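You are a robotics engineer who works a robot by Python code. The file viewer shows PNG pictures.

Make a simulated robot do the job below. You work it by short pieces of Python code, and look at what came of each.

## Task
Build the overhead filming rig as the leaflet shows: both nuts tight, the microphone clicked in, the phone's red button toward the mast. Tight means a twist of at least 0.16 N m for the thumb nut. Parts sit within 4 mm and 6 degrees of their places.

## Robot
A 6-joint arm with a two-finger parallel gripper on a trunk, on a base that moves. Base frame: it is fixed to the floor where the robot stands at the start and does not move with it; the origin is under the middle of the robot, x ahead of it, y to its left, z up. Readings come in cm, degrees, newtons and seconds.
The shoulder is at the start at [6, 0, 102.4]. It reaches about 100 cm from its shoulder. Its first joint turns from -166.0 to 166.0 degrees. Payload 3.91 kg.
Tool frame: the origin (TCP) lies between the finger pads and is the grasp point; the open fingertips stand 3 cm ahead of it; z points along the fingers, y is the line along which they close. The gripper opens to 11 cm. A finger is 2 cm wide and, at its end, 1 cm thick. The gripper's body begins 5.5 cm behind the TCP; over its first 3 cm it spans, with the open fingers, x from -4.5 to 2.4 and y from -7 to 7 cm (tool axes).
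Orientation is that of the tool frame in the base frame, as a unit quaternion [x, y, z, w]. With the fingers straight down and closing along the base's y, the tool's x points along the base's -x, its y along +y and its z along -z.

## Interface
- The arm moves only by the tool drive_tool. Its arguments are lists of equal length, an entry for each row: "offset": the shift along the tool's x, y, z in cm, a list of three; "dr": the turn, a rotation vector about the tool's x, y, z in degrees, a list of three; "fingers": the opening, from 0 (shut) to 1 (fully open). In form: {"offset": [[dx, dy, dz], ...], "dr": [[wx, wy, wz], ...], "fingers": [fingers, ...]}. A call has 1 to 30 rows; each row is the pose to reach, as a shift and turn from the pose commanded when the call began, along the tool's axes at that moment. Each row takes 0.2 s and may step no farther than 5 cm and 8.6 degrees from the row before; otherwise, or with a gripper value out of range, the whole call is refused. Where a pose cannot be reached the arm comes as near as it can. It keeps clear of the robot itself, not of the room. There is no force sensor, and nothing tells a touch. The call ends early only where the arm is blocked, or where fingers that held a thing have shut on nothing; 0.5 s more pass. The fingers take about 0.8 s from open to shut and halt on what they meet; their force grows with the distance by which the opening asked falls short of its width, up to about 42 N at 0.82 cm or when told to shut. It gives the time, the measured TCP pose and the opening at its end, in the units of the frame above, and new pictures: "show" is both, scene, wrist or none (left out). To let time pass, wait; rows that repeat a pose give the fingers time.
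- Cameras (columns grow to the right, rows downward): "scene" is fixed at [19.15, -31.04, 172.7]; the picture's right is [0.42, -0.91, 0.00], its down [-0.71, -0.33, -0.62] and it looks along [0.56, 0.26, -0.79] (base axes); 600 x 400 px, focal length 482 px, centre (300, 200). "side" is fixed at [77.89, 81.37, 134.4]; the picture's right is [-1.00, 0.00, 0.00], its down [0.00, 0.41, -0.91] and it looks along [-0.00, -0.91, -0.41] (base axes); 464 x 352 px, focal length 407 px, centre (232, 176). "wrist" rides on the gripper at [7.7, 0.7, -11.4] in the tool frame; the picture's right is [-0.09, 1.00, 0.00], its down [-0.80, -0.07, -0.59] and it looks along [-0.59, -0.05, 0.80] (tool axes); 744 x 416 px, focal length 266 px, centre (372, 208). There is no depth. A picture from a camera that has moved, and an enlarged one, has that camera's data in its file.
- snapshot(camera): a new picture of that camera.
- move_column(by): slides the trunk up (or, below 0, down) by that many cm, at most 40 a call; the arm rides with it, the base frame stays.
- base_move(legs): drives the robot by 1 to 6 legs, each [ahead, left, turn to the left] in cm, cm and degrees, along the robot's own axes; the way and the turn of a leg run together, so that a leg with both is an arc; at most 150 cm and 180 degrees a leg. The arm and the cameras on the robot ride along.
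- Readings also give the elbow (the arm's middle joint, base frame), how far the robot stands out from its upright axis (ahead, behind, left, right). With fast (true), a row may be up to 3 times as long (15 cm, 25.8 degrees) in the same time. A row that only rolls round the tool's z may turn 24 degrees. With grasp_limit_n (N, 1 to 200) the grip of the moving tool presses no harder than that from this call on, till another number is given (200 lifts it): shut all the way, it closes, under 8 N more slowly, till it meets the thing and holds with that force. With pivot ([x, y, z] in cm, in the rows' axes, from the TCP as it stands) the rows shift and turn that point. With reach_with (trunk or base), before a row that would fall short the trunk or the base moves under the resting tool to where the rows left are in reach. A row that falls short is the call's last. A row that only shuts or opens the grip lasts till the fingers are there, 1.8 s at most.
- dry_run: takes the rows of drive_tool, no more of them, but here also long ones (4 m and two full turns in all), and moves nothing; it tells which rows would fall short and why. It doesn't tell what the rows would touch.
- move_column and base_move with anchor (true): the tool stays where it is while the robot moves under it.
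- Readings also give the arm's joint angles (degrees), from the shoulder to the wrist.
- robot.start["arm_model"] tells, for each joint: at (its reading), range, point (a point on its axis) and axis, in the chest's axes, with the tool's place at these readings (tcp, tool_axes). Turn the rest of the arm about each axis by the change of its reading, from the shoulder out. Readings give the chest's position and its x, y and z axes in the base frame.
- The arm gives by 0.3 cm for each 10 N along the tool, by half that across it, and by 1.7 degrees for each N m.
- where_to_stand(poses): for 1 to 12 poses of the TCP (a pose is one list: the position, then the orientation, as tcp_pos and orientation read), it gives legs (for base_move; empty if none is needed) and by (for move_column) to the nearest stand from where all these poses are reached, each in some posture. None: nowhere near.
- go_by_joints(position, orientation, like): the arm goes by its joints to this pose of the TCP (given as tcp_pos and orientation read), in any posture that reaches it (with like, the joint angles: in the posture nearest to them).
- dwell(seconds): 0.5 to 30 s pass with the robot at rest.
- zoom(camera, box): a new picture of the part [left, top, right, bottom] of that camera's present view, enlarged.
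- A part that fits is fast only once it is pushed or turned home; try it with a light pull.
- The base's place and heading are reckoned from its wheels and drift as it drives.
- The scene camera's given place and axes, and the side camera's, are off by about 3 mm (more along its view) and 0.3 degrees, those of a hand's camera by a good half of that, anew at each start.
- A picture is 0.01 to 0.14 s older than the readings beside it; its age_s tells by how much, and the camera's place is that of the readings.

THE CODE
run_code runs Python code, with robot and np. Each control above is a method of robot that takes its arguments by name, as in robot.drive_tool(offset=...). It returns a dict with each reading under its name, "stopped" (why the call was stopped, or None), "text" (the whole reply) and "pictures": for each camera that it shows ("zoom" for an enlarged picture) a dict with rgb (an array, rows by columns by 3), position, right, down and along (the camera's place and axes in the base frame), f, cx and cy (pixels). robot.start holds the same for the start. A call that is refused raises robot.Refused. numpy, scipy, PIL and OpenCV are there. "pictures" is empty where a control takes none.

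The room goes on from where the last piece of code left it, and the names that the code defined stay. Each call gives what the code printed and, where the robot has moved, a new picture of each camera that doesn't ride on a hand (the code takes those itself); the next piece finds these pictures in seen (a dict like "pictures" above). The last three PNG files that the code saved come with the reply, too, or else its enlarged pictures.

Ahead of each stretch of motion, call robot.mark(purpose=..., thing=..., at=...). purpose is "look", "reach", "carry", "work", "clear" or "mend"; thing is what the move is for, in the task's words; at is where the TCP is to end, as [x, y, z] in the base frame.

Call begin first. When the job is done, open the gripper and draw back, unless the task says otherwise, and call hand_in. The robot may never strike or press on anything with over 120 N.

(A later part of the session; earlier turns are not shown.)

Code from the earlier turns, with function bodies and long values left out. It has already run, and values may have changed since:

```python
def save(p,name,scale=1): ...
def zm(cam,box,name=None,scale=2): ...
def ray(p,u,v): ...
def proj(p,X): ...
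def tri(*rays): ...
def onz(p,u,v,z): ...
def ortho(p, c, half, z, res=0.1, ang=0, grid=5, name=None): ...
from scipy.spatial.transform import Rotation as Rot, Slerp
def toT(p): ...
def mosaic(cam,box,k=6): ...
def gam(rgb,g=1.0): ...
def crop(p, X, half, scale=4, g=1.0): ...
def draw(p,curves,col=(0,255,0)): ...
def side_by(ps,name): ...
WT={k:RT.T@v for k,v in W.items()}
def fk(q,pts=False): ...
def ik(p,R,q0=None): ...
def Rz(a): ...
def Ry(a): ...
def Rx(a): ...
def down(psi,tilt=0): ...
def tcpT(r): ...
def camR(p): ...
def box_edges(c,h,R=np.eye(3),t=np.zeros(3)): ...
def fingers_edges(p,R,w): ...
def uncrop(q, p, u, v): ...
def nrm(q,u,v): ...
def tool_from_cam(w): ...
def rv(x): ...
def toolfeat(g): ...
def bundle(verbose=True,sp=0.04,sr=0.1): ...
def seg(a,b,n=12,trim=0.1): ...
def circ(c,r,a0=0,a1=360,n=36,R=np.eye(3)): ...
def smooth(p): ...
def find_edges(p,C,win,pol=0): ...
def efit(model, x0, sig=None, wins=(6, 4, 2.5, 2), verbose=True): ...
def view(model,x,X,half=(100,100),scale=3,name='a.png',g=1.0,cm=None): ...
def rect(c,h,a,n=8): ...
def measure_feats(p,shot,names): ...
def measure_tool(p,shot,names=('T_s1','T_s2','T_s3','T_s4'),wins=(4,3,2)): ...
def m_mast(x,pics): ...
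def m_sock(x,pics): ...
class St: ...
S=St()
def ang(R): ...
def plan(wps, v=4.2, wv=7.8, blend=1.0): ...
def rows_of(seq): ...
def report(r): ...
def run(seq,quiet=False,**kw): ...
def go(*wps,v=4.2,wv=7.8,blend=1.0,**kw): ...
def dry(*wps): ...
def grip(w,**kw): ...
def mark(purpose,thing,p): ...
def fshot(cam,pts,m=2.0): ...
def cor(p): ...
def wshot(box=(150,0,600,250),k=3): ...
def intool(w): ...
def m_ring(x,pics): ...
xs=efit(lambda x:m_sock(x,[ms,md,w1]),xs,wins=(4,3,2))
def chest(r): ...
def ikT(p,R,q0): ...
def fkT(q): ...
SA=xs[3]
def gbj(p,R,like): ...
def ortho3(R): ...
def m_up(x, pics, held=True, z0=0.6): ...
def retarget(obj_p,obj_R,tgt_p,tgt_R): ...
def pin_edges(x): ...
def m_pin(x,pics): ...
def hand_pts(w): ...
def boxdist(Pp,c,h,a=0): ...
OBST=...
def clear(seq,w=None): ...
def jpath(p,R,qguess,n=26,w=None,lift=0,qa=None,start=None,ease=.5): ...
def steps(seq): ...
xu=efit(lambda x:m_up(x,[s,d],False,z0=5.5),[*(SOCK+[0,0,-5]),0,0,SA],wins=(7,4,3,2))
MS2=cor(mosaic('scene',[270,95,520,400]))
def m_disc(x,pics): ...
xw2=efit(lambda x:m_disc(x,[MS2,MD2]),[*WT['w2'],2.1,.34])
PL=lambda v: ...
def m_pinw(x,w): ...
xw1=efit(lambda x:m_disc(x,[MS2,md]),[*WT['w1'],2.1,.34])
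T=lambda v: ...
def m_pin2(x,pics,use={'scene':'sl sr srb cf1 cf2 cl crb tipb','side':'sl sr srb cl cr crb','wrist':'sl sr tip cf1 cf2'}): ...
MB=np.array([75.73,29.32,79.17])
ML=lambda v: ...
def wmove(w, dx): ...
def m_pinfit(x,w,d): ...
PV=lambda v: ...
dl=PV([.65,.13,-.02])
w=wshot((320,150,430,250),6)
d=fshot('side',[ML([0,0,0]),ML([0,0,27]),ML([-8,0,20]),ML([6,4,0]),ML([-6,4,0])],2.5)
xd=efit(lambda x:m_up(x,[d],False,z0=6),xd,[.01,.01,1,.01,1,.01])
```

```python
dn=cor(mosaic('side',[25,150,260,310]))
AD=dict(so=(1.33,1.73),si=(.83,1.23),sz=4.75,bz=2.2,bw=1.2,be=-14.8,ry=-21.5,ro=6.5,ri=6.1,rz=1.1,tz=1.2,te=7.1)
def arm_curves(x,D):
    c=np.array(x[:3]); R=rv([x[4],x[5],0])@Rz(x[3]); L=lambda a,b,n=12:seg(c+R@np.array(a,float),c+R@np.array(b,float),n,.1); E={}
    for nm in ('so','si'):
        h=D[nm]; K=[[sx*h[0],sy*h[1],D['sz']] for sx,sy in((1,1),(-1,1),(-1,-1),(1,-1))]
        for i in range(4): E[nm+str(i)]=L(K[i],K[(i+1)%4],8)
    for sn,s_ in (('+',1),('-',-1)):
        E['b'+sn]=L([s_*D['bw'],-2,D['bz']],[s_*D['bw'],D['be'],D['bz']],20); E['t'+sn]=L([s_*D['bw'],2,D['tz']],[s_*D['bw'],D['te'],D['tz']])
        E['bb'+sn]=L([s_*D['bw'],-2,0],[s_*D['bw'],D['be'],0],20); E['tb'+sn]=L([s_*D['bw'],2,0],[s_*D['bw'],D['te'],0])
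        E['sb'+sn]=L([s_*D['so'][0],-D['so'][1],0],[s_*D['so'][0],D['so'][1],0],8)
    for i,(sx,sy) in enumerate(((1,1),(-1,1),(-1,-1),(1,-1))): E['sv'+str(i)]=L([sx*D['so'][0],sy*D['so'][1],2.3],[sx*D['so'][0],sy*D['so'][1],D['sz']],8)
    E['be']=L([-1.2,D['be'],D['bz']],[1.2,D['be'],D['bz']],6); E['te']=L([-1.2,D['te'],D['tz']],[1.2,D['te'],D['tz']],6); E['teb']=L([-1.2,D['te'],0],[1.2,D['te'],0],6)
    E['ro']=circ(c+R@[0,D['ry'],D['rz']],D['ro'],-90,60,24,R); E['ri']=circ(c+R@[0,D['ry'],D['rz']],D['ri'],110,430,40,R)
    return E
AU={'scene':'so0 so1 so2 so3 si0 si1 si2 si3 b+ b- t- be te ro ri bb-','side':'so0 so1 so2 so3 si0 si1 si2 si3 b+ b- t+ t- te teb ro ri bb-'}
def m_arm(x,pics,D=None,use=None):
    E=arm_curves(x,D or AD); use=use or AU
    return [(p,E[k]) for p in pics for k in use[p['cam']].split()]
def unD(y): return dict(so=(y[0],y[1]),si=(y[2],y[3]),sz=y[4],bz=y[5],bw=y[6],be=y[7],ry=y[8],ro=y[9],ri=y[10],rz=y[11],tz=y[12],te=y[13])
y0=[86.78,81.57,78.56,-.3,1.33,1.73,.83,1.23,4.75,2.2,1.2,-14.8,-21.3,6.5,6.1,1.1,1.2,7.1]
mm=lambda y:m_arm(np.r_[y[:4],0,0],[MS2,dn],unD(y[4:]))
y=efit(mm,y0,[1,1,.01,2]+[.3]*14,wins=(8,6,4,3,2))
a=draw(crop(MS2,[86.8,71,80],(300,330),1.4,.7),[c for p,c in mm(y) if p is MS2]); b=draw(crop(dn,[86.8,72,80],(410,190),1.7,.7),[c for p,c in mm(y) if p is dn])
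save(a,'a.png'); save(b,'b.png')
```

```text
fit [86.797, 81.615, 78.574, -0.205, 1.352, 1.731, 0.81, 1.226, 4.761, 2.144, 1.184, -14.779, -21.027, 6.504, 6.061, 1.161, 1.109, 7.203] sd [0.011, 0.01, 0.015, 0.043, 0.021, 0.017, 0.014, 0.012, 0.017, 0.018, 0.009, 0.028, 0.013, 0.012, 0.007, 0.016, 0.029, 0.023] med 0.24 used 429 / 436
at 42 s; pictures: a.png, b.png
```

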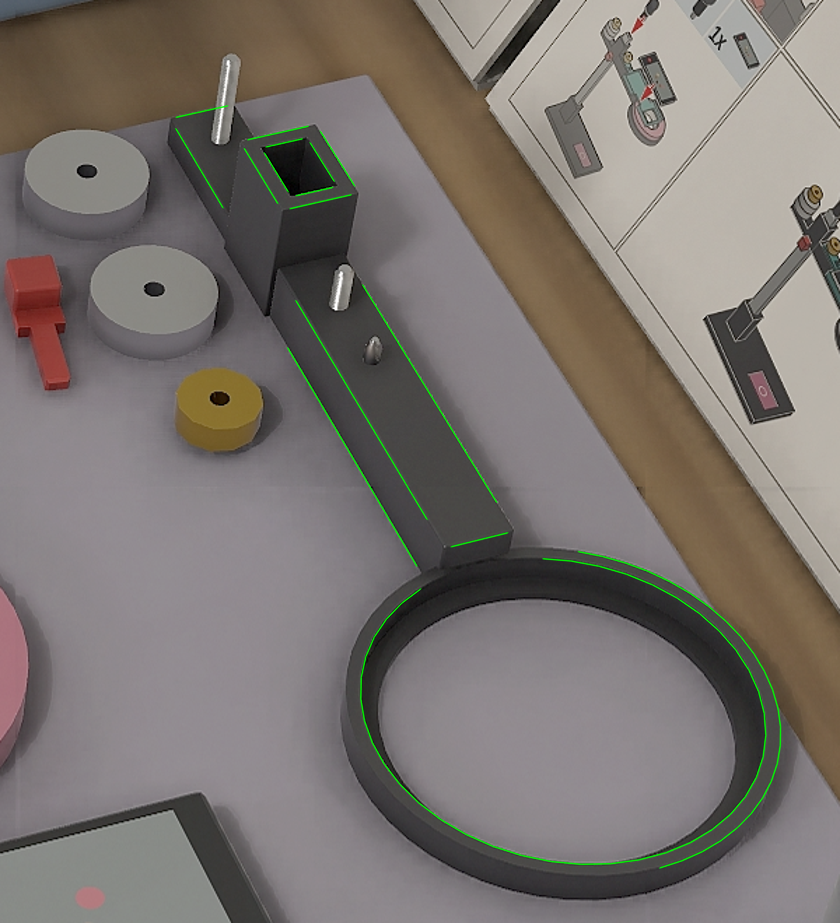

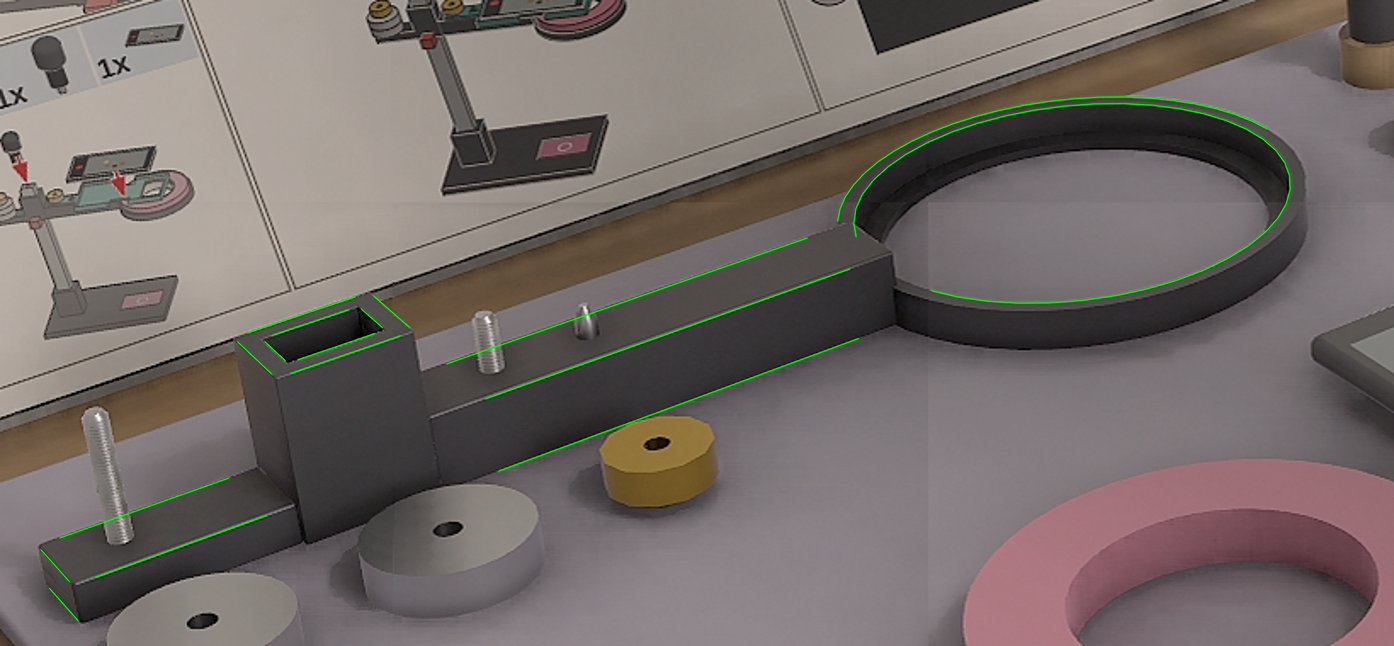

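```python
AD=unD(y[4:]); AD.update(bz=2.17,bw=1.19,tz=1.15); xa=np.r_[y[:4],0,0]
AL=lambda v,x=None:(xa if x is None else x)[:3]+rv([*(xa if x is None else x)[4:6],0])@Rz((xa if x is None else x)[3])@np.array(v,float)
mark('clear','pin',S.p+PV([-2,0,2.5]))
grip(3.6)
Ra=down(-90+xa[3]); pa=AL([0,-6.8,3.3])
seq=plan([(S.p+PV([-2,0,2.5]),None,None,2.5),(S.p+PV([-2,8,2.5]),None,None),(pa+[-1,-3,9],Ra,None),(pa+[0,0,2.8],Ra,None,3)])
clear(seq); print(len(seq),steps(seq))
mark('reach','arm',pa)
run(seq)
w=wshot((270,0,480,250),3); w['ws']=1.5
AUW={'wrist':'so1 so2 so3 si0 si1 si2 si3 b+ b-'}
x=efit(lambda x:m_arm(np.r_[x,0,0],[w],use=AUW),xa[:4],[1,1,.1,1],wins=(8,5,3,2)); print(x-xa[:4])
save(draw(w,[c for _,c in m_arm(np.r_[x,0,0],[w],use=AUW)]),'a.png',1)
pts=[ML([0,0,0]),ML([0,0,27]),WT['lab_c'],WT['lab_d']]
s=fshot('scene',pts,3); d=fshot('side',pts,3)
xs2=efit(lambda x:[m for i,m in enumerate(m_sock(np.r_[x,xs[4:]],[s,d])) if i%12 not in (4,5,6,7)],xs[:4])
xu=efit(lambda x:m_up(x,[s,d],False,z0=5.5),[*MB,0,0.3,SA],[.03,.03,.03,1,1,.3],wins=(7,4,3,2))
view(lambda x:m_up(x,[s,d],False,z0=5.5),xu,ML([0,0,22]),cm=(5,5),name='b.png')
```

```text
t 42.9 tcp [ 72.96  29.74 102.4 ] err [-0.15  0.14 -0.06] rot err [-0.08  0.21  0.09] w 3.58 j [15.5, 33.0, 0.0, 79.2, -0.1, 68.0, -11.1] 
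clearance {'mast': (1.3, 0), 'table': (3.1, 18), 'mic': (11.7, 9), 'leaf': (5.5, 18), 'leaf2': (7.5, 18), 'tray': (15.6, 18)}
19 (np.float64(3.7179543704320004), np.float64(7.595063603615602))
t 47.9 tcp [86.71 74.9  84.73] err [-0.06  0.08  0.06] rot err [-0.15 -0.07  0.05] w 3.58 j [-28.2, 62.6, 0.0, 55.4, 0.0, 62.0, 118.4] 
cam-tool err [-0.12, -0.08, 0.2] rot [-0.    0.07 -0.15]
fit [86.844, 81.622, 78.424, -0.145] sd [0.005, 0.012, 0.041, 0.054] med 0.21 used 90 / 96
[ 0.05  0.01 -0.15  0.06]
fit [75.781, 29.315, 84.112, -4.691] sd [0.014, 0.007, 0.01, 0.074] med 0.23 used 114 / 128
fit [75.721, 29.311, 79.171, 0.044, 0.033, -4.473] sd [0.018, 0.017, 0.036, 0.073, 0.081, 0.247] med 0.2 used 163 / 224
at 48 s; pictures: scene, side, a.png, b.png
```

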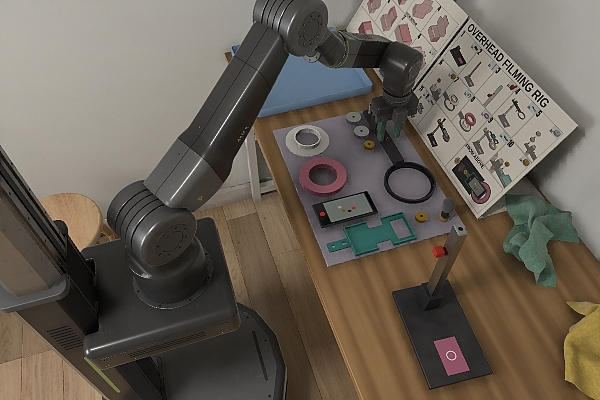

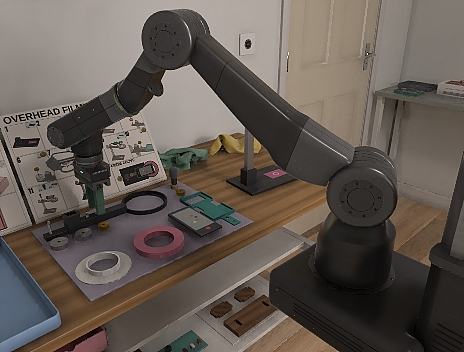

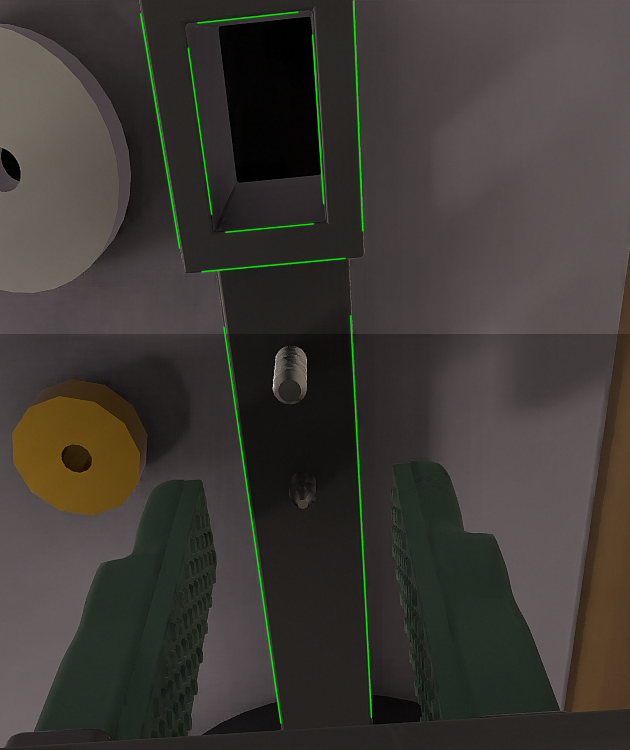

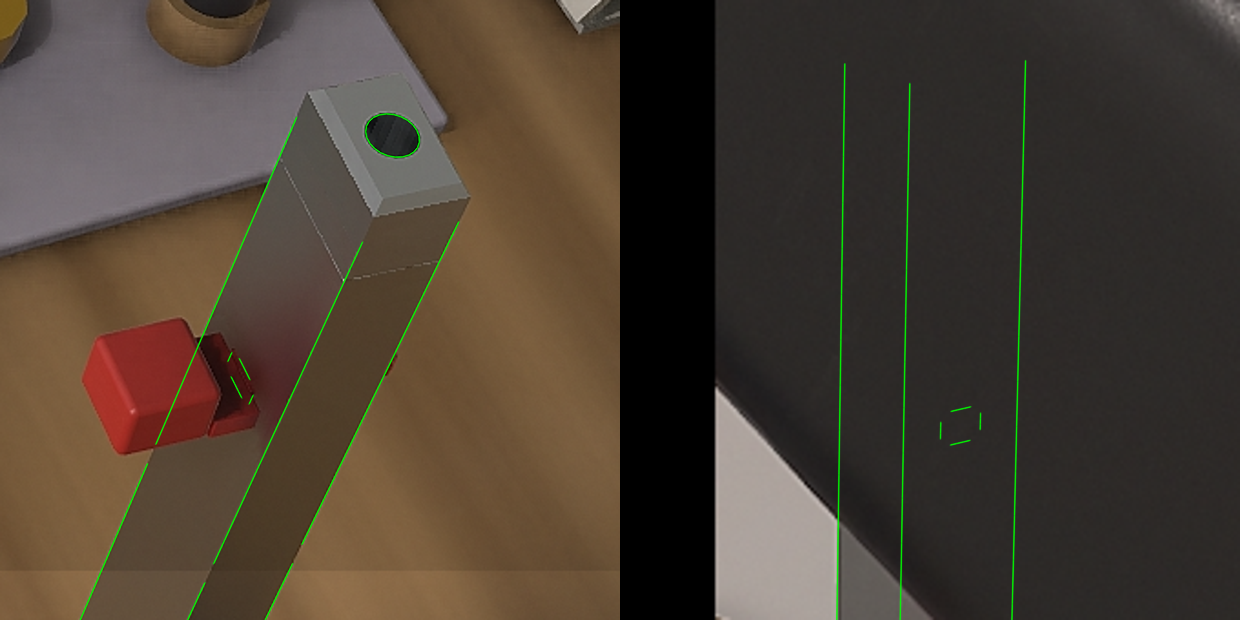

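```python
go((pa+[.05,0,-.12],Ra,3.6),v=1.5,blend=.4)
grip(0)
wa0=wshot((270,0,480,250),3); wa0['ws']=1.5
AUW={'wrist':'so1 so2 so3 si1 si2 si3 b+ b-'}
x=efit(lambda x:m_arm(np.r_[x,0,0],[wa0],use=AUW),xa[:4]+[.05,0,-.12,0],[1,1,.1,1],wins=(5,3,2))
arm_t=S.R.T@(x[:3]-S.p); print('arm in tool',arm_t)
assert 2.0<S.r['width']<2.5
MT=np.array([75.74,29.29,106.17])
Rq=down(-90+SA); pq=MT+[0,0,1.0]-Rq@arm_t
seq=plan([(S.p+[0,0,5],None,None,3),((83.5,58,110),None,None),(pq+[1,8,2],Rq,None),(pq+[0,0,1.5],Rq,None,3),(pq,Rq,None,1.5)])
AP=np.vstack([circ([0,-21,0],6.5),seg([0,-15,0],[0,7.2,0],20,0)]); APt=(AP@Rz(xa[3]).T+xa[:3]-S.p)@S.R
for k in ('mast','mic'):
    c,h,a_=OBST[k]; print(k,min(boxdist(p+APt@R.T,np.array(c),np.array(h),a_) for p,R,_ in seq[:-3]))
mark('carry','arm',pq-[0,0,7.4])
run(seq)
w=wshot((270,0,480,250),3); w['ws']=1.5
pts=[ML([0,0,15]),ML([0,0,34]),ML([0,8,28]),ML([0,8,34]),ML([6,-28,28]),ML([-6,-28,28])]
s=fshot('scene',pts,2); d=fshot('side',pts,2)
xg=np.r_[S.p+S.R@arm_t,SA,0,0]
save(draw(w,[c for _,c in m_arm(xg,[w],use=AUW)]+[circ(MT,.405)]),'a.png',1)
save(draw(s,[c for _,c in m_arm(xg,[s])]),'b.png',.8); save(draw(d,[c for _,c in m_arm(xg,[d])]),'c.png',1.5)
```

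```text
t 48.9 tcp [86.81 74.81 81.64] err [-0.02 -0.01 -0.11] rot err [-0.11  0.04  0.05] w 3.58 j [-28.2, 65.2, 0.0, 55.4, 0.0, 59.3, 118.4] 
t 49.6 tcp [86.79 74.82 81.66] err [-0.03  0.01 -0.09] rot err [-0.11  0.04  0.05] w 2.34 j [-28.2, 65.2, 0.0, 55.4, -0.1, 59.4, 118.4] 
cam-tool err [-0.16, 0.1, 0.12] rot [-0.13  0.06 -0.07]
fit [86.834, 81.632, 78.569, -0.118] sd [0.005, 0.01, 0.029, 0.059] med 0.3 used 75 / 88
arm in tool [ 6.82 -0.01  3.18]
mast 1.4995773354957191
mic 2.273251915378851
t 54.9 tcp [ 75.07  22.42 110.23] err [-0.15 -0.07 -0.12] rot err [0.35 0.22 0.01] w 2.34 j [22.3, 35.2, 0.0, 62.2, 0.2, 82.8, 72.2] 
cam-tool err [-0.14, -0.07, -0.06] rot [ 0.26  0.28 -0.16]
at 55 s; pictures: scene, side, a.png, b.png, c.png
```

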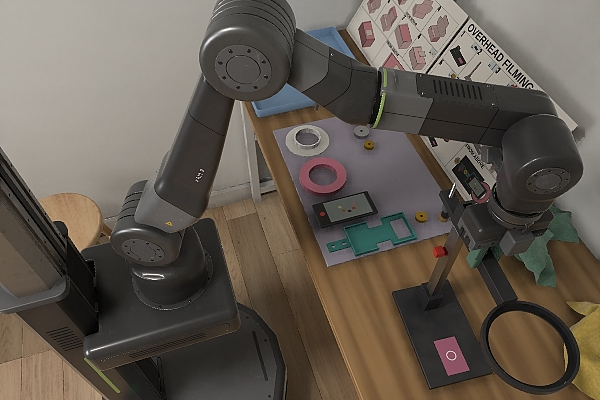

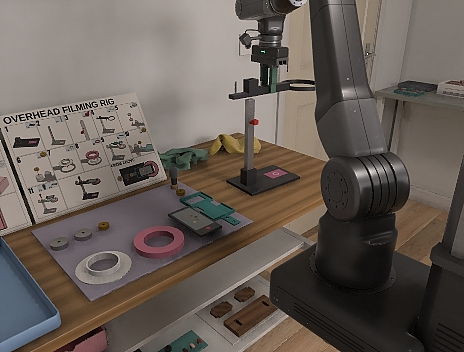

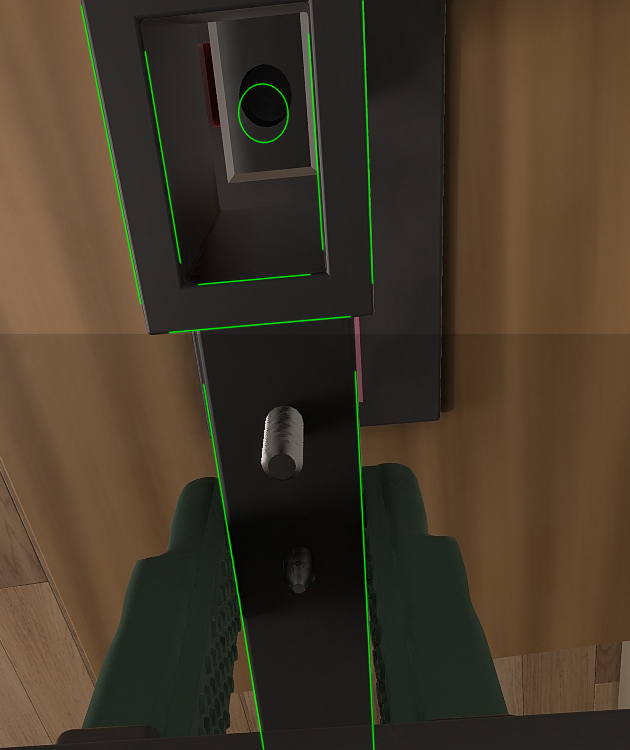

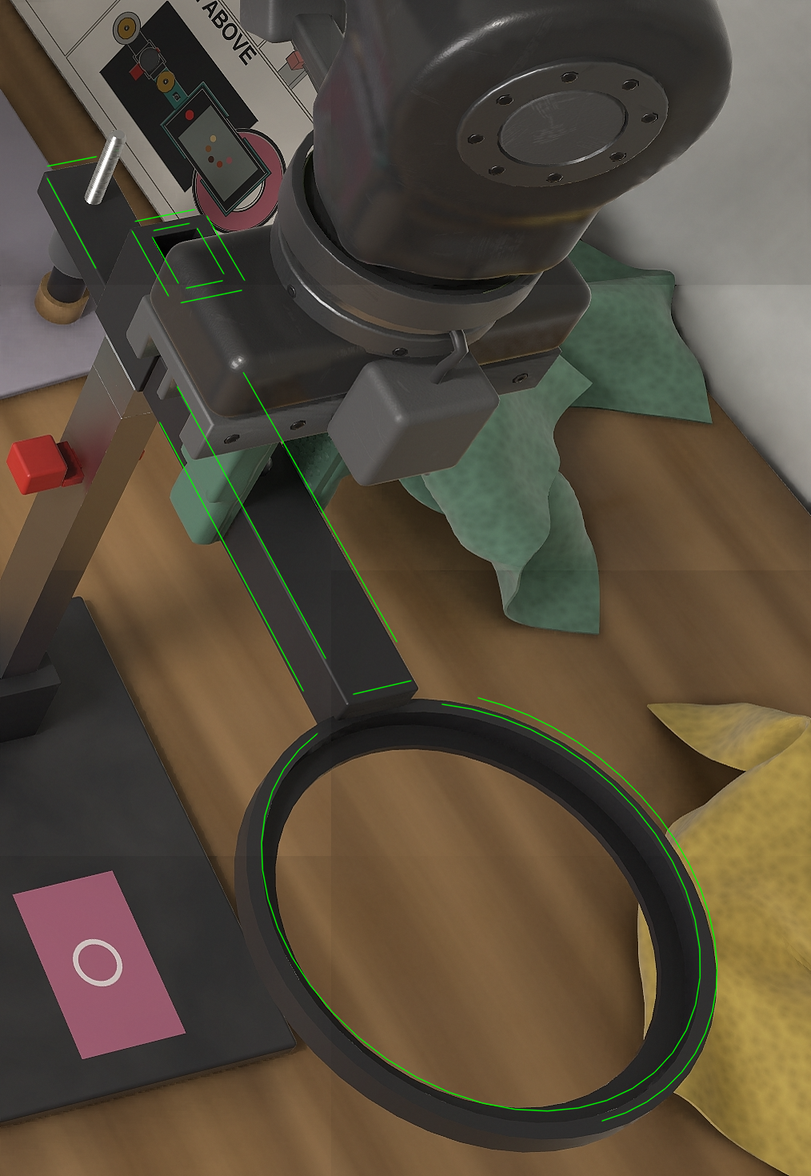

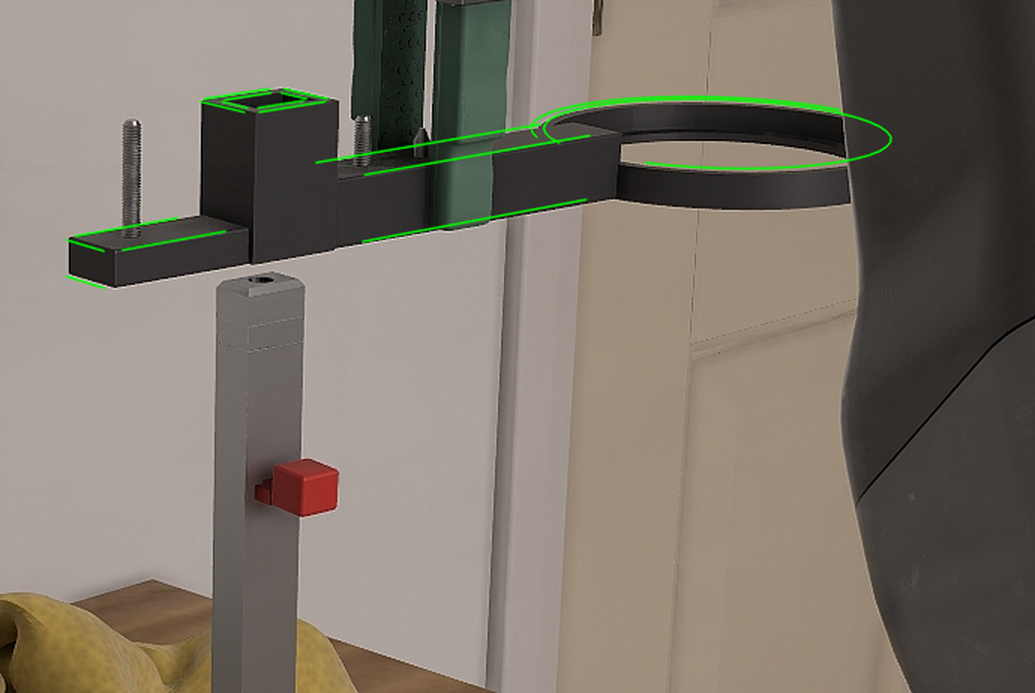

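```python
U2={'scene':'t- te be ro ri bb- tb- sv1 sb-','side':'so0 so1 b- t- te teb tb- bb- sv0 sv1 sv2 sb-'}
xh=efit(lambda x:m_arm(x,[s,d],use=U2),xg+[0,-.15,-.1,0,.4,0],wins=(5,3,2,2))
print('sleeve - mast top',xh[:3]-MT)
xw=efit(lambda x:m_arm(np.r_[x,0,0],[w],use=AUW),xg[:4],[1,1,.1,1],wins=(5,3,2))
mt=lambda x:[(w,circ([x[0],x[1],xw[2]-(xh[2]-MT[2])],.405,0,200))]+[(w,c) for c in rect([x[0],x[1],xw[2]-(xh[2]-MT[2])],x[2:4],x[4])]
xt=efit(mt,[MT[0]+.05,MT[1]+.2,.65,1.05,SA],wins=(4,3,2))
print('wrist: sleeve - mast top',xw[:2]-xt[:2],'yaw',xw[3]-xt[4])
view(m_arm(xh,[s,d],use=U2)+mt(xt),None,MT+[0,0,1],cm=(3,3),name='a.png',g=.6)
```

```text
fit [75.706, 29.07, 107.14, -4.554, 0.416, 0.122] sd [0.008, 0.009, 0.009, 0.051, 0.073, 0.103] med 0.26 used 251 / 260
sleeve - mast top [-0.03 -0.22  0.97]
fit [75.751, 29.266, 107.077, -4.424] sd [0.007, 0.014, 0.048, 0.082] med 0.44 used 77 / 88
fit [75.816, 29.538, 0.654, 1.006, -4.475] sd [0.005, 0.006, 0.006, 0.009, 0.676] med 0.14 used 60 / 68
wrist: sleeve - mast top [-0.07 -0.27] yaw 0.05106539710481606
at 55 s; pictures: a.png
```

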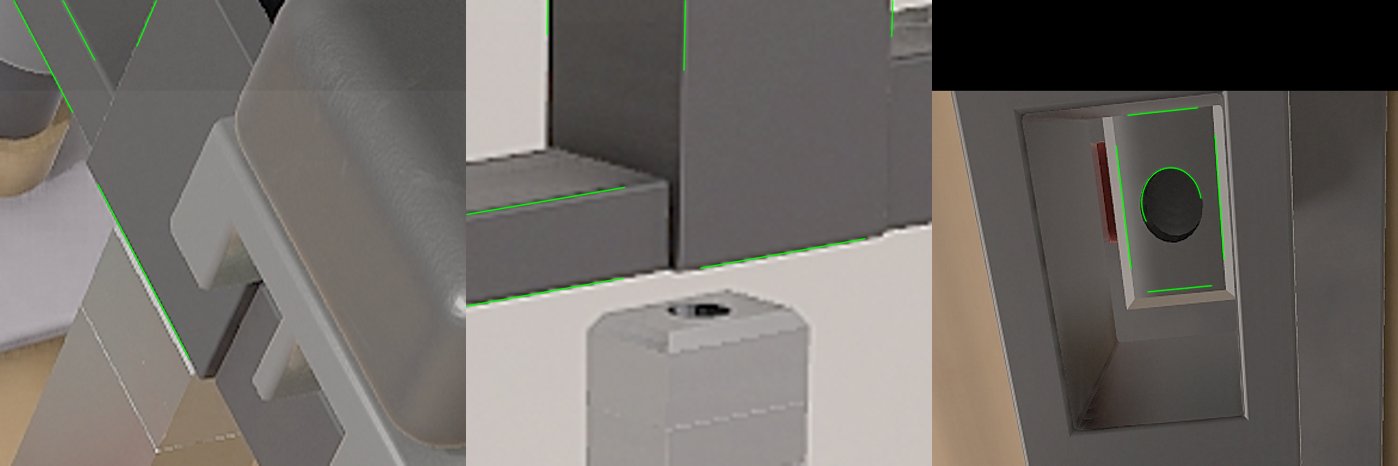

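```python
p,R=retarget(xh[:3]+[-.015,-.02,0],rv([xh[4],xh[5],0])@Rz(xh[3]),MT,Rz(-4.5))
p_mouth=p.copy()
mark('carry','arm',p-[0,0,6.5])
run([(p+[0,0,z],R,0) for z in (0.7,0.45,0.2,-0.05,-0.35,-0.8,-1.4,-2.0,-2.5)])
s=fshot('scene',pts,2); d=fshot('side',pts,2)
xh=efit(lambda x:m_arm(x,[s,d],use=U2),np.r_[MT-[0,0,2.5],-4.5,0,0],wins=(7,4,2,2)); print(xh[:3]-MT)
view(m_arm(xh,[d],use=U2)+m_up(xu,[d],False),None,MT+[0,-3,0],cm=(9,6),name='a.png',g=.8)
```

```text
t 57.1 tcp [ 75.2   22.8  107.34] err [-0.08  0.04  0.41] rot err [ 1.15 -0.2  -0.19] w 2.37 j [22.1, 36.3, 0.0, 65.2, 0.8, 78.4, 72.2] 
fit [75.72, 29.254, 103.628, -4.758, -0.11, -0.017] sd [0.022, 0.03, 0.017, 0.142, 0.243, 0.337] med 0.5 used 59 / 260
[-0.02 -0.04 -2.54]
at 57 s; pictures: scene, side, a.png
```

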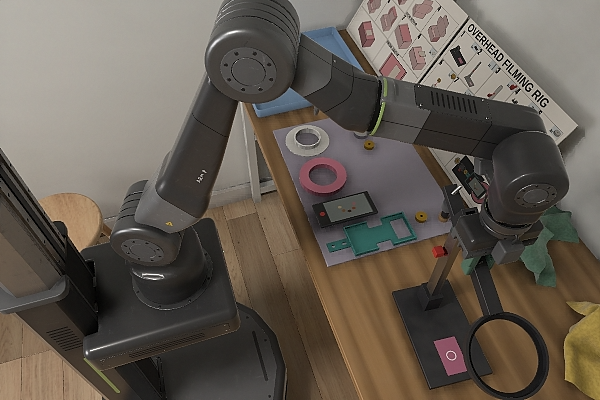

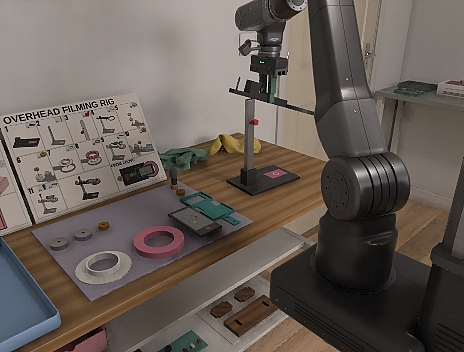

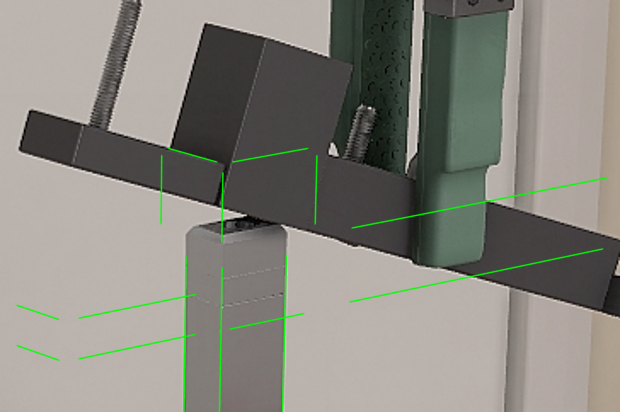

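```python
wprev=w
w=wshot((270,0,480,250),3); w['ws']=1.5
pts2=[ML([0,0,0]),ML([0,0,34]),ML([0,8,28]),ML([0,8,34]),ML([6,-28,18]),ML([-6,-28,15])]
s=fshot('scene',pts2,2); d=fshot('side',pts2,2)
best=None
for th in np.arange(16,28,1.):
    piv=np.array([0,-6.8,1.2]); g=S.p+[0,0,.4]+S.R@[0,0,2.0]
    x0=np.r_[g-Rz(SA)@Rx(th)@piv,SA,*(Rz(SA)@[th,0,0])[:2]]
    sc=sum(find_edges(p,C,3)[2].sum() for p,C in m_arm(x0,[s,d],use=U2))
    if best is None or sc>best[0]: best=(sc,x0)
xh=efit(lambda x:m_arm(x,[s,d],use=U2),best[1],wins=(10,7,4,2,2)); print(xh[:3]-MT)
for k,v in (('-v edge',[0,-1.22,0]),('+v edge',[0,1.22,0])): print(k,Rz(SA).T@(AL(v,xh)-MT))
view(m_arm(xh,[d],use=U2)+m_up(xu,[d],False),None,MT+[0,-2,1],cm=(6,5),name='a.png',g=.6)
xw6=np.r_[xw,0,0]
bot=[AL(v,xw6) for v in ([.82,1.22,0],[-.82,1.22,0],[-.82,-1.22,0],[.82,-1.22,0],[.82,1.22,0])]
side_by([draw(crop(wprev,MT-[0,.6,0],(120,150),2.2,.5),[bot]),crop(dict(wprev,rgb=wa0['rgb']),MT-[0,.6,0],(120,150),2.2,.5)],'b.png')
save(w,'c.png',.8)
```

```text
cam-tool err [-0.15, -0.0, 0.41] rot [ 1.08 -0.17 -0.25]
fit [75.777, 29.446, 106.605, -4.79, 19.499, -1.657] sd [0.008, 0.006, 0.009, 0.043, 0.067, 0.129] med 0.28 used 247 / 260
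[0.04 0.16 0.43]
-v edge [ 0.02 -0.99  0.03]
+v edge [0.03 1.31 0.84]
at 57 s; pictures: a.png, b.png, c.png
```

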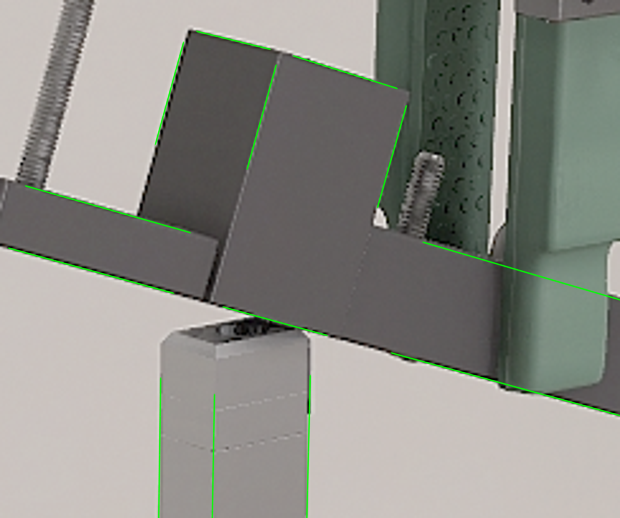

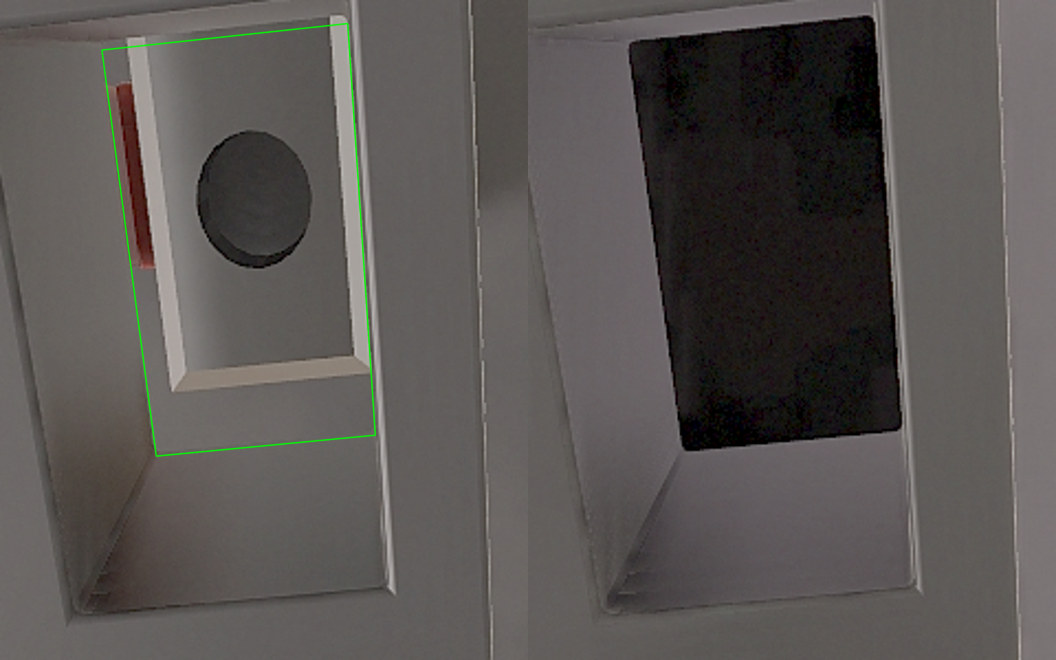

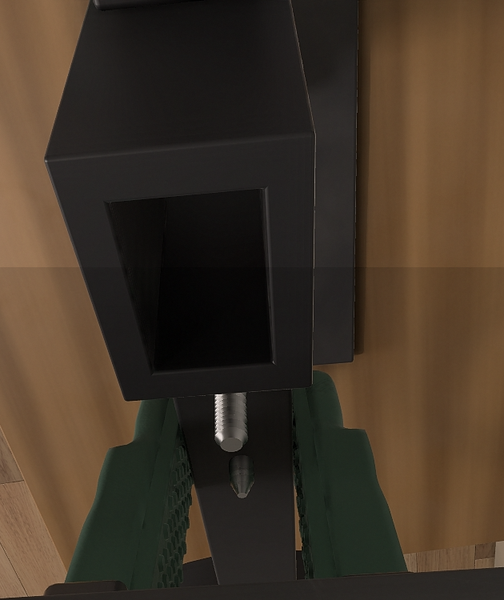

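```python
# pose the arm would have with the load off
pm_,Rm_=S.p+[-.1,.03,.41],rv([1.1,-.2,-.2])@S.R
Rarm=rv([xh[4],xh[5],0])@Rz(xh[3]); a_t=Rm_.T@(xh[:3]-pm_); a_R=Rm_.T@Rarm
Rn=Rz(-4.5)@a_R.T; pn=MT+[0,0,0.8]-Rn@a_t
print(pn,Rot.from_matrix(Rn@S.R.T).as_rotvec(degrees=True),ikT(pn,Rn,S.r['joint angles'])[0])
mark('mend','arm',pn)
p0,R0=S.p.copy(),S.R.copy(); c0=p0+R0@a_t; sl=Slerp([0,1],Rot.from_matrix([R0,Rn]))
seq=[(p0+[0,0,.7],R0,0),(p0+[0,0,1.5],R0,0)]
for t in (.15,.4,.7,.9,1):
    R=sl(t).as_matrix(); c=(c0+[0,0,1.8])*(1-t)+t*(MT+[0,0,1.4]); seq.append((c-R@a_t,R,0))
seq+=[(pn+[0,0,.25],Rn,0),(pn,Rn,0)]
run(seq)
U3={'scene':'be ro ri bb- b+ b- tb- sb-','side':'so0 so1 b- t- te teb tb- bb- sv0 sv1 sv2 sb-'}
pts=[ML([0,0,15]),ML([0,0,34]),ML([0,8,20]),ML([0,8,34]),ML([6,-28,28]),ML([-6,-28,28]),ML([-6,-28,20])]
def see_arm(x0,wins=(8,5,3,2,2),show=True):
    global s,d
    s=fshot('scene',pts,2); d=fshot('side',pts,2)
    xh=efit(lambda x:m_arm(x,[s,d],use=U3),x0,wins=wins); print('sleeve-mast',xh[:3]-MT)
    if show: view(m_arm(xh,[s,d],use=U3)+m_up(xu,[s,d],False),None,xh[:3],cm=(4,3),name='a.png',g=.7)
    return xh
xh=see_arm(np.r_[MT+[0,0,.8],-4.5,0,0])
xu2=efit(lambda x:[m for m in m_up(x,[s,d],False,z0=14) if len(m[1])==14],xu,[.01,.01,.01,1,1,.3]); print(xu2[:3]+rv([*xu2[3:5],0])@[0,0,27])
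```

```text
[ 75.22  23.26 109.9 ] [-18.41   1.38   0.11] [ 14.81  32.68   0.    72.22 -19.54  72.33  84.95]
t 59.4 tcp [ 75.06  23.34 109.88] err [-0.16  0.08 -0.02] rot err [0.35 0.14 0.18] w 2.35 j [15.0, 32.5, 0.0, 72.3, -19.2, 72.4, 84.5] 
fit [75.672, 29.393, 107.015, -4.437, 1.141, 0.025] sd [0.008, 0.008, 0.008, 0.049, 0.07, 0.101] med 0.26 used 249 / 274
sleeve-mast [-0.07  0.1   0.84]
fit [75.723, 29.313, 79.171, 0.037, 0.054, -4.466] sd [0.016, 0.015, 0.02, 0.05, 0.051, 0.232] med 0.03 used 164 / 168
[ 75.75  29.3  106.17]
at 59 s; pictures: scene, side, a.png
```

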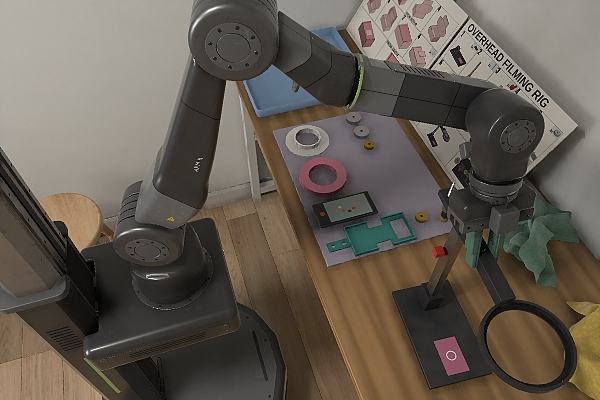

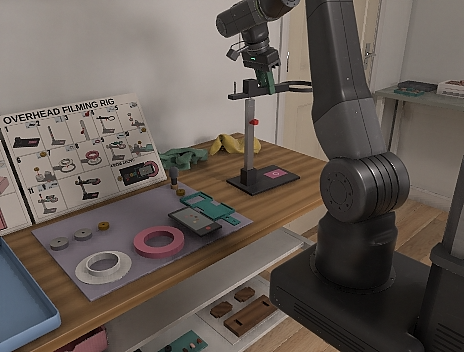

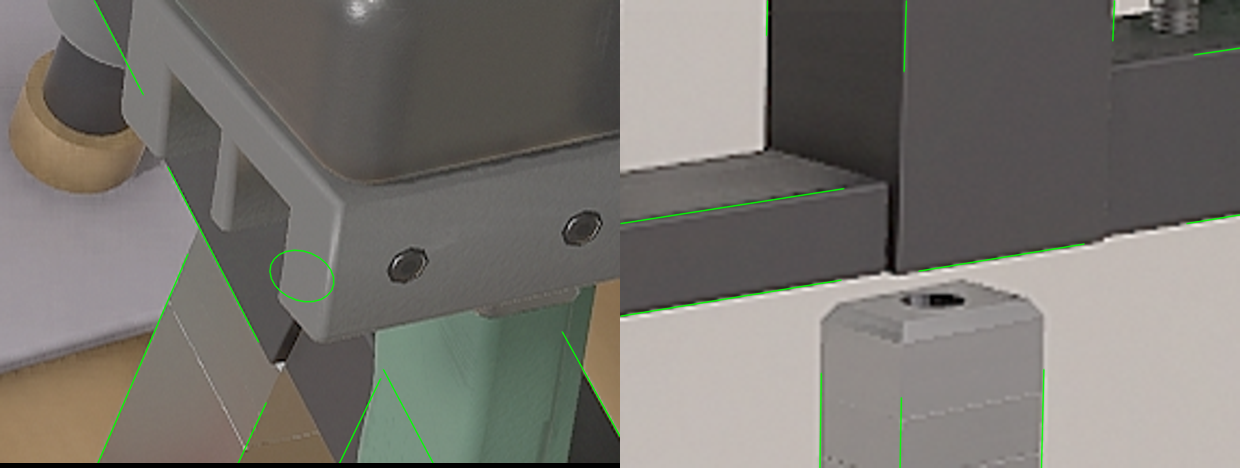

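```python
MT=np.array([75.75,29.30,106.17])
p,R=retarget(xh[:3],rv([xh[4],xh[5],0])@Rz(xh[3]),MT+[0,0,.15],rv([-.1,0,0])@Rz(-4.47))
run([(p+[0,0,.4],R,0),(p+[0,0,.15],R,0),(p,R,0)])
xh=see_arm(np.r_[MT+[0,0,.15],-4.5,0,0])
```

```text
t 60.3 tcp [ 75.21  23.26 109.23] err [-0.09  0.03 -0.11] rot err [-0.03  0.23  0.18] w 2.35 j [14.6, 32.8, 0.0, 73.5, -21.0, 71.0, 86.0] 
fit [75.694, 29.278, 106.275, -4.403, -0.305, 0.182] sd [0.008, 0.009, 0.008, 0.049, 0.069, 0.102] med 0.28 used 249 / 274
sleeve-mast [-0.06 -0.02  0.1 ]
at 60 s; pictures: scene, side, a.png
```

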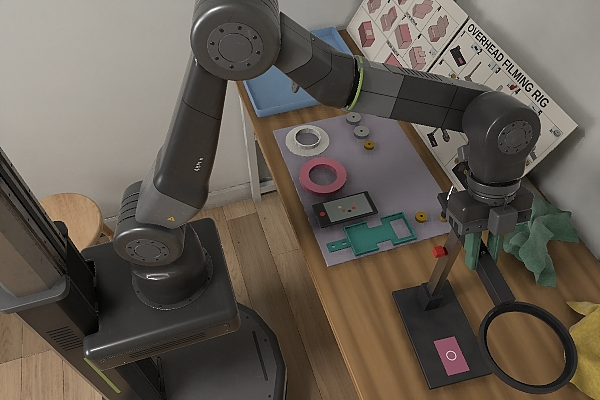

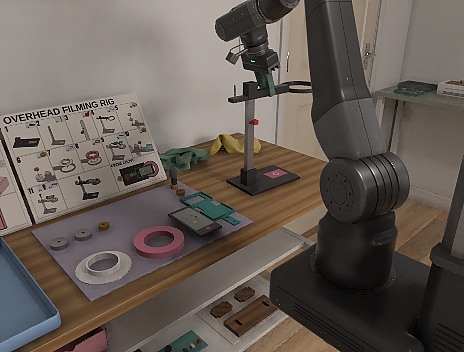

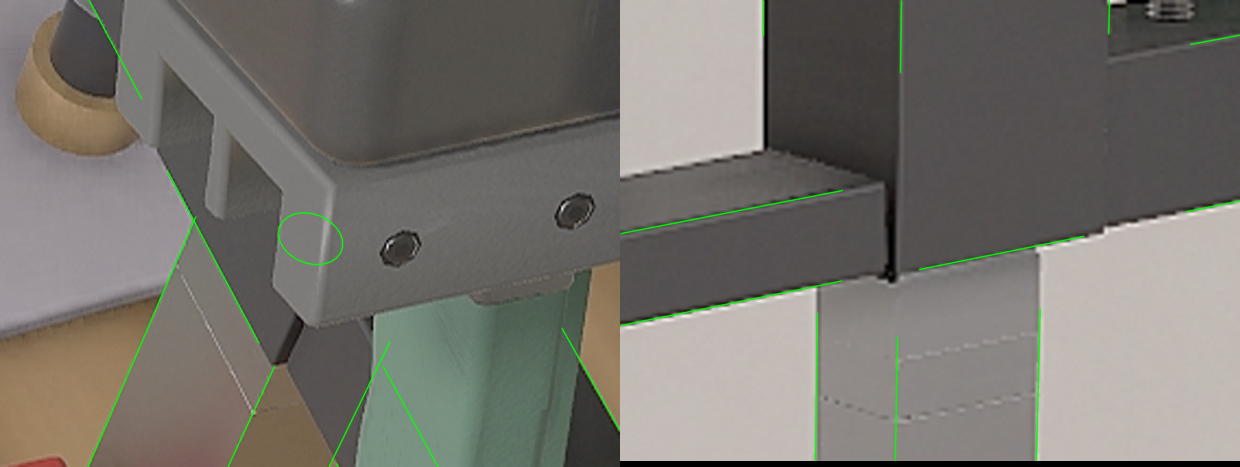

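```python
mark('carry','arm',S.p-[0,0,6.6])
run([(S.p+[.05,.01,z],S.R,0) for z in (-.08,-.25,-.45,-.7)])
xh=see_arm(xh+[.05,0,-.7,0,0,0],show=False)
```

```text
t 61.6 tcp [ 75.23  23.36 108.72] err [-0.11  0.13  0.08] rot err [-0.03  0.23  0.18] w 2.35 j [14.6, 33.1, 0.0, 74.1, -21.1, 70.2, 86.3] 
fit [75.745, 29.231, 105.635, -4.419, -0.315, 0.161] sd [0.008, 0.009, 0.008, 0.049, 0.07, 0.099] med 0.26 used 249 / 274
sleeve-mast [-0.01 -0.07 -0.54]
at 62 s; pictures: scene, side, 367_zoom.png, 368_zoom.png, 369_zoom.png
```

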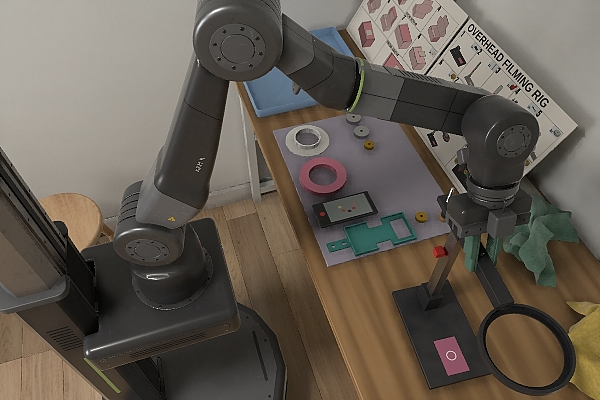

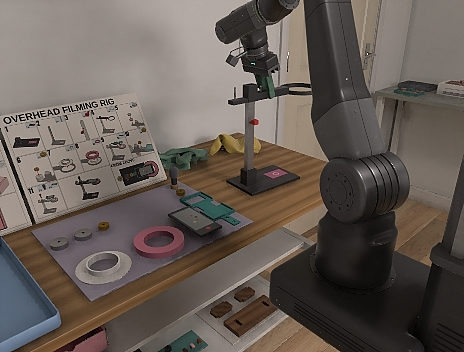

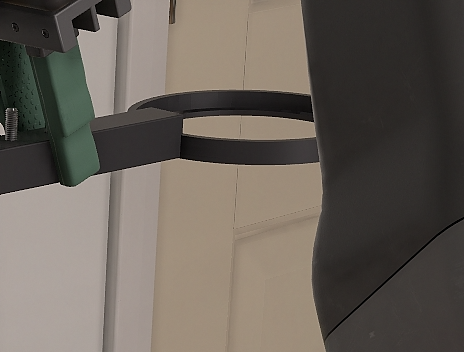

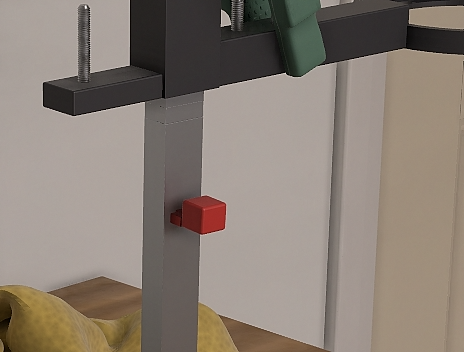

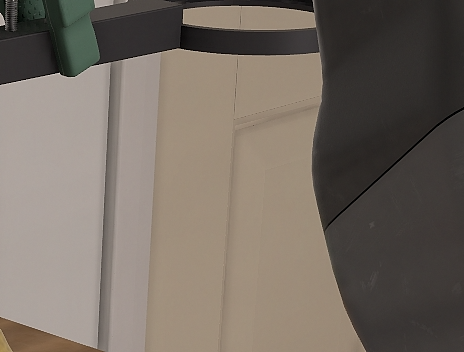

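```python
for dz,dv in ((1.6,.04),(2.2,0),(1.7,0)):
    run([(S.p+[0,dv,-dz*t],S.R,0) for t in (.15,.38,.62,.85,1)])
    zprev=xh[2]; xh=see_arm(xh+[0,0,-dz,0,0,0])
    if abs(zprev-dz-xh[2])>.15 or xh[4]>.5: print('check'); break
```

```text
t 62.9 tcp [ 75.41  23.39 107.13] err [0.07 0.11 0.09] rot err [-0.03  0.23  0.18] w 2.35 j [14.4, 33.9, 0.0, 75.6, -21.4, 68.1, 87.3] 
fit [75.758, 29.399, 104.049, -4.402, -0.342, 0.166] sd [0.009, 0.009, 0.008, 0.05, 0.071, 0.105] med 0.25 used 253 / 274
sleeve-mast [ 0.01  0.1  -2.12]
t 64.2 tcp [ 75.25  23.27 104.85] err [-0.1  -0.01  0.01] rot err [-0.03  0.23  0.18] w 2.35 j [14.5, 35.2, 0.0, 77.5, -21.9, 65.1, 88.5] 
fit [75.768, 29.369, 101.831, -4.452, -0.353, 0.17] sd [0.009, 0.009, 0.008, 0.049, 0.072, 0.108] med 0.25 used 251 / 274
sleeve-mast [ 0.02  0.07 -4.34]
t 65.5 tcp [ 75.22  23.28 103.16] err [-0.12 -0.    0.02] rot err [-0.03  0.23  0.18] w 2.35 j [14.6, 36.2, 0.0, 79.0, -22.3, 62.7, 89.4] 
fit [75.683, 29.313, 100.108, -4.389, -0.314, 0.174] sd [0.009, 0.01, 0.009, 0.051, 0.077, 0.116] med 0.26 used 244 / 274
sleeve-mast [-0.07  0.01 -6.06]
at 66 s; pictures: scene, side, a.png
```

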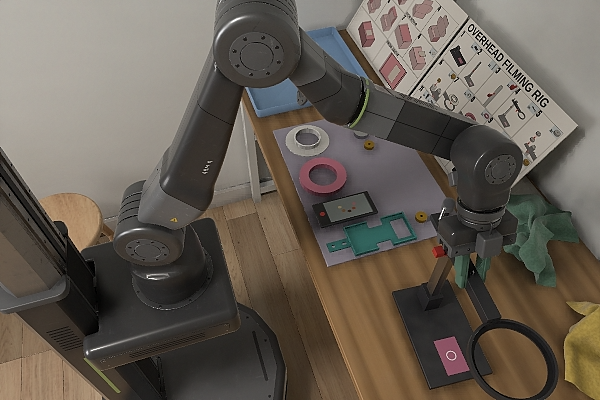

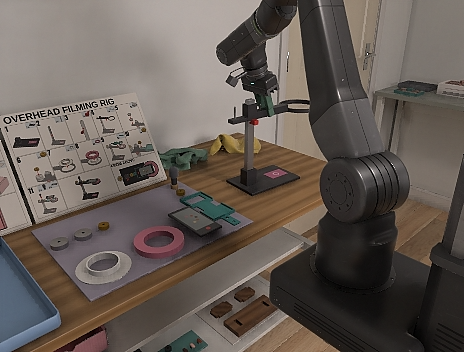

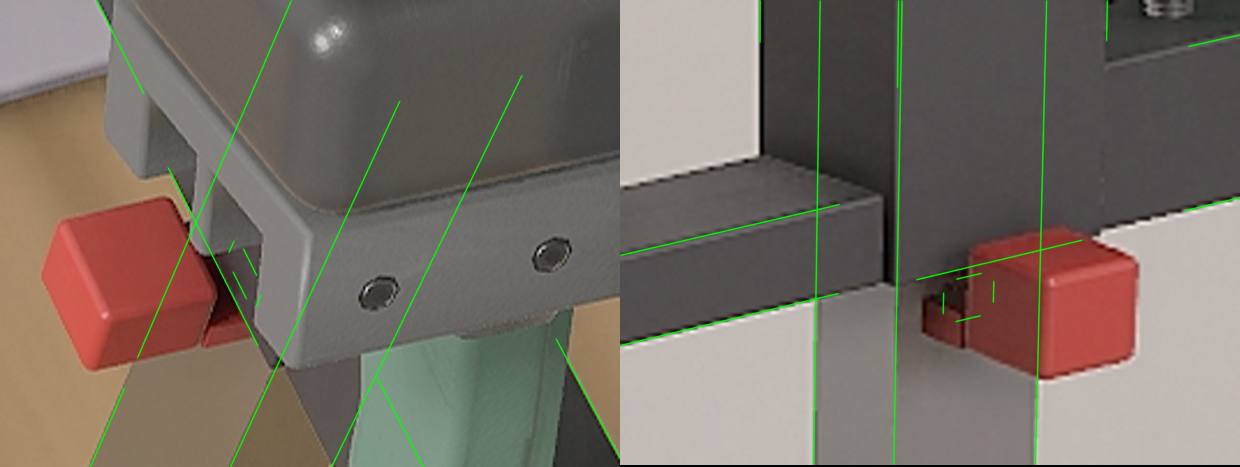

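```python
run([(S.p+[0.03,0,z],S.R,0) for z in (-.25,-.45,-.55)])
xh=see_arm(xh+[0,0,-.42,0,.3,0])
dn=cor(mosaic('side',[25,150,260,310]))
for k,x in (('w1',xw1),('w2',xw2)): print(k,efit(lambda y:m_disc(np.r_[y,x[2:]],[dn]),x[:2],verbose=False)-x[:2])
ortho(dn,(76,67),(20,26),79.3,res=0.08,grid=0,name='b.png');
```

```text
t 66.4 tcp [ 75.28  23.4  102.7 ] err [-0.1   0.12  0.11] rot err [0.23 0.24 0.17] w 2.35 j [14.7, 36.6, 0.0, 79.0, -22.1, 62.3, 89.4] 
fit [75.748, 29.378, 99.68, -4.415, -0.12, 0.122] sd [0.009, 0.009, 0.009, 0.051, 0.078, 0.112] med 0.25 used 235 / 274
sleeve-mast [-0.    0.08 -6.49]
w1 [-0. -0.]
w2 [0. 0.]
at 66 s; pictures: scene, side, a.png, b.png
```

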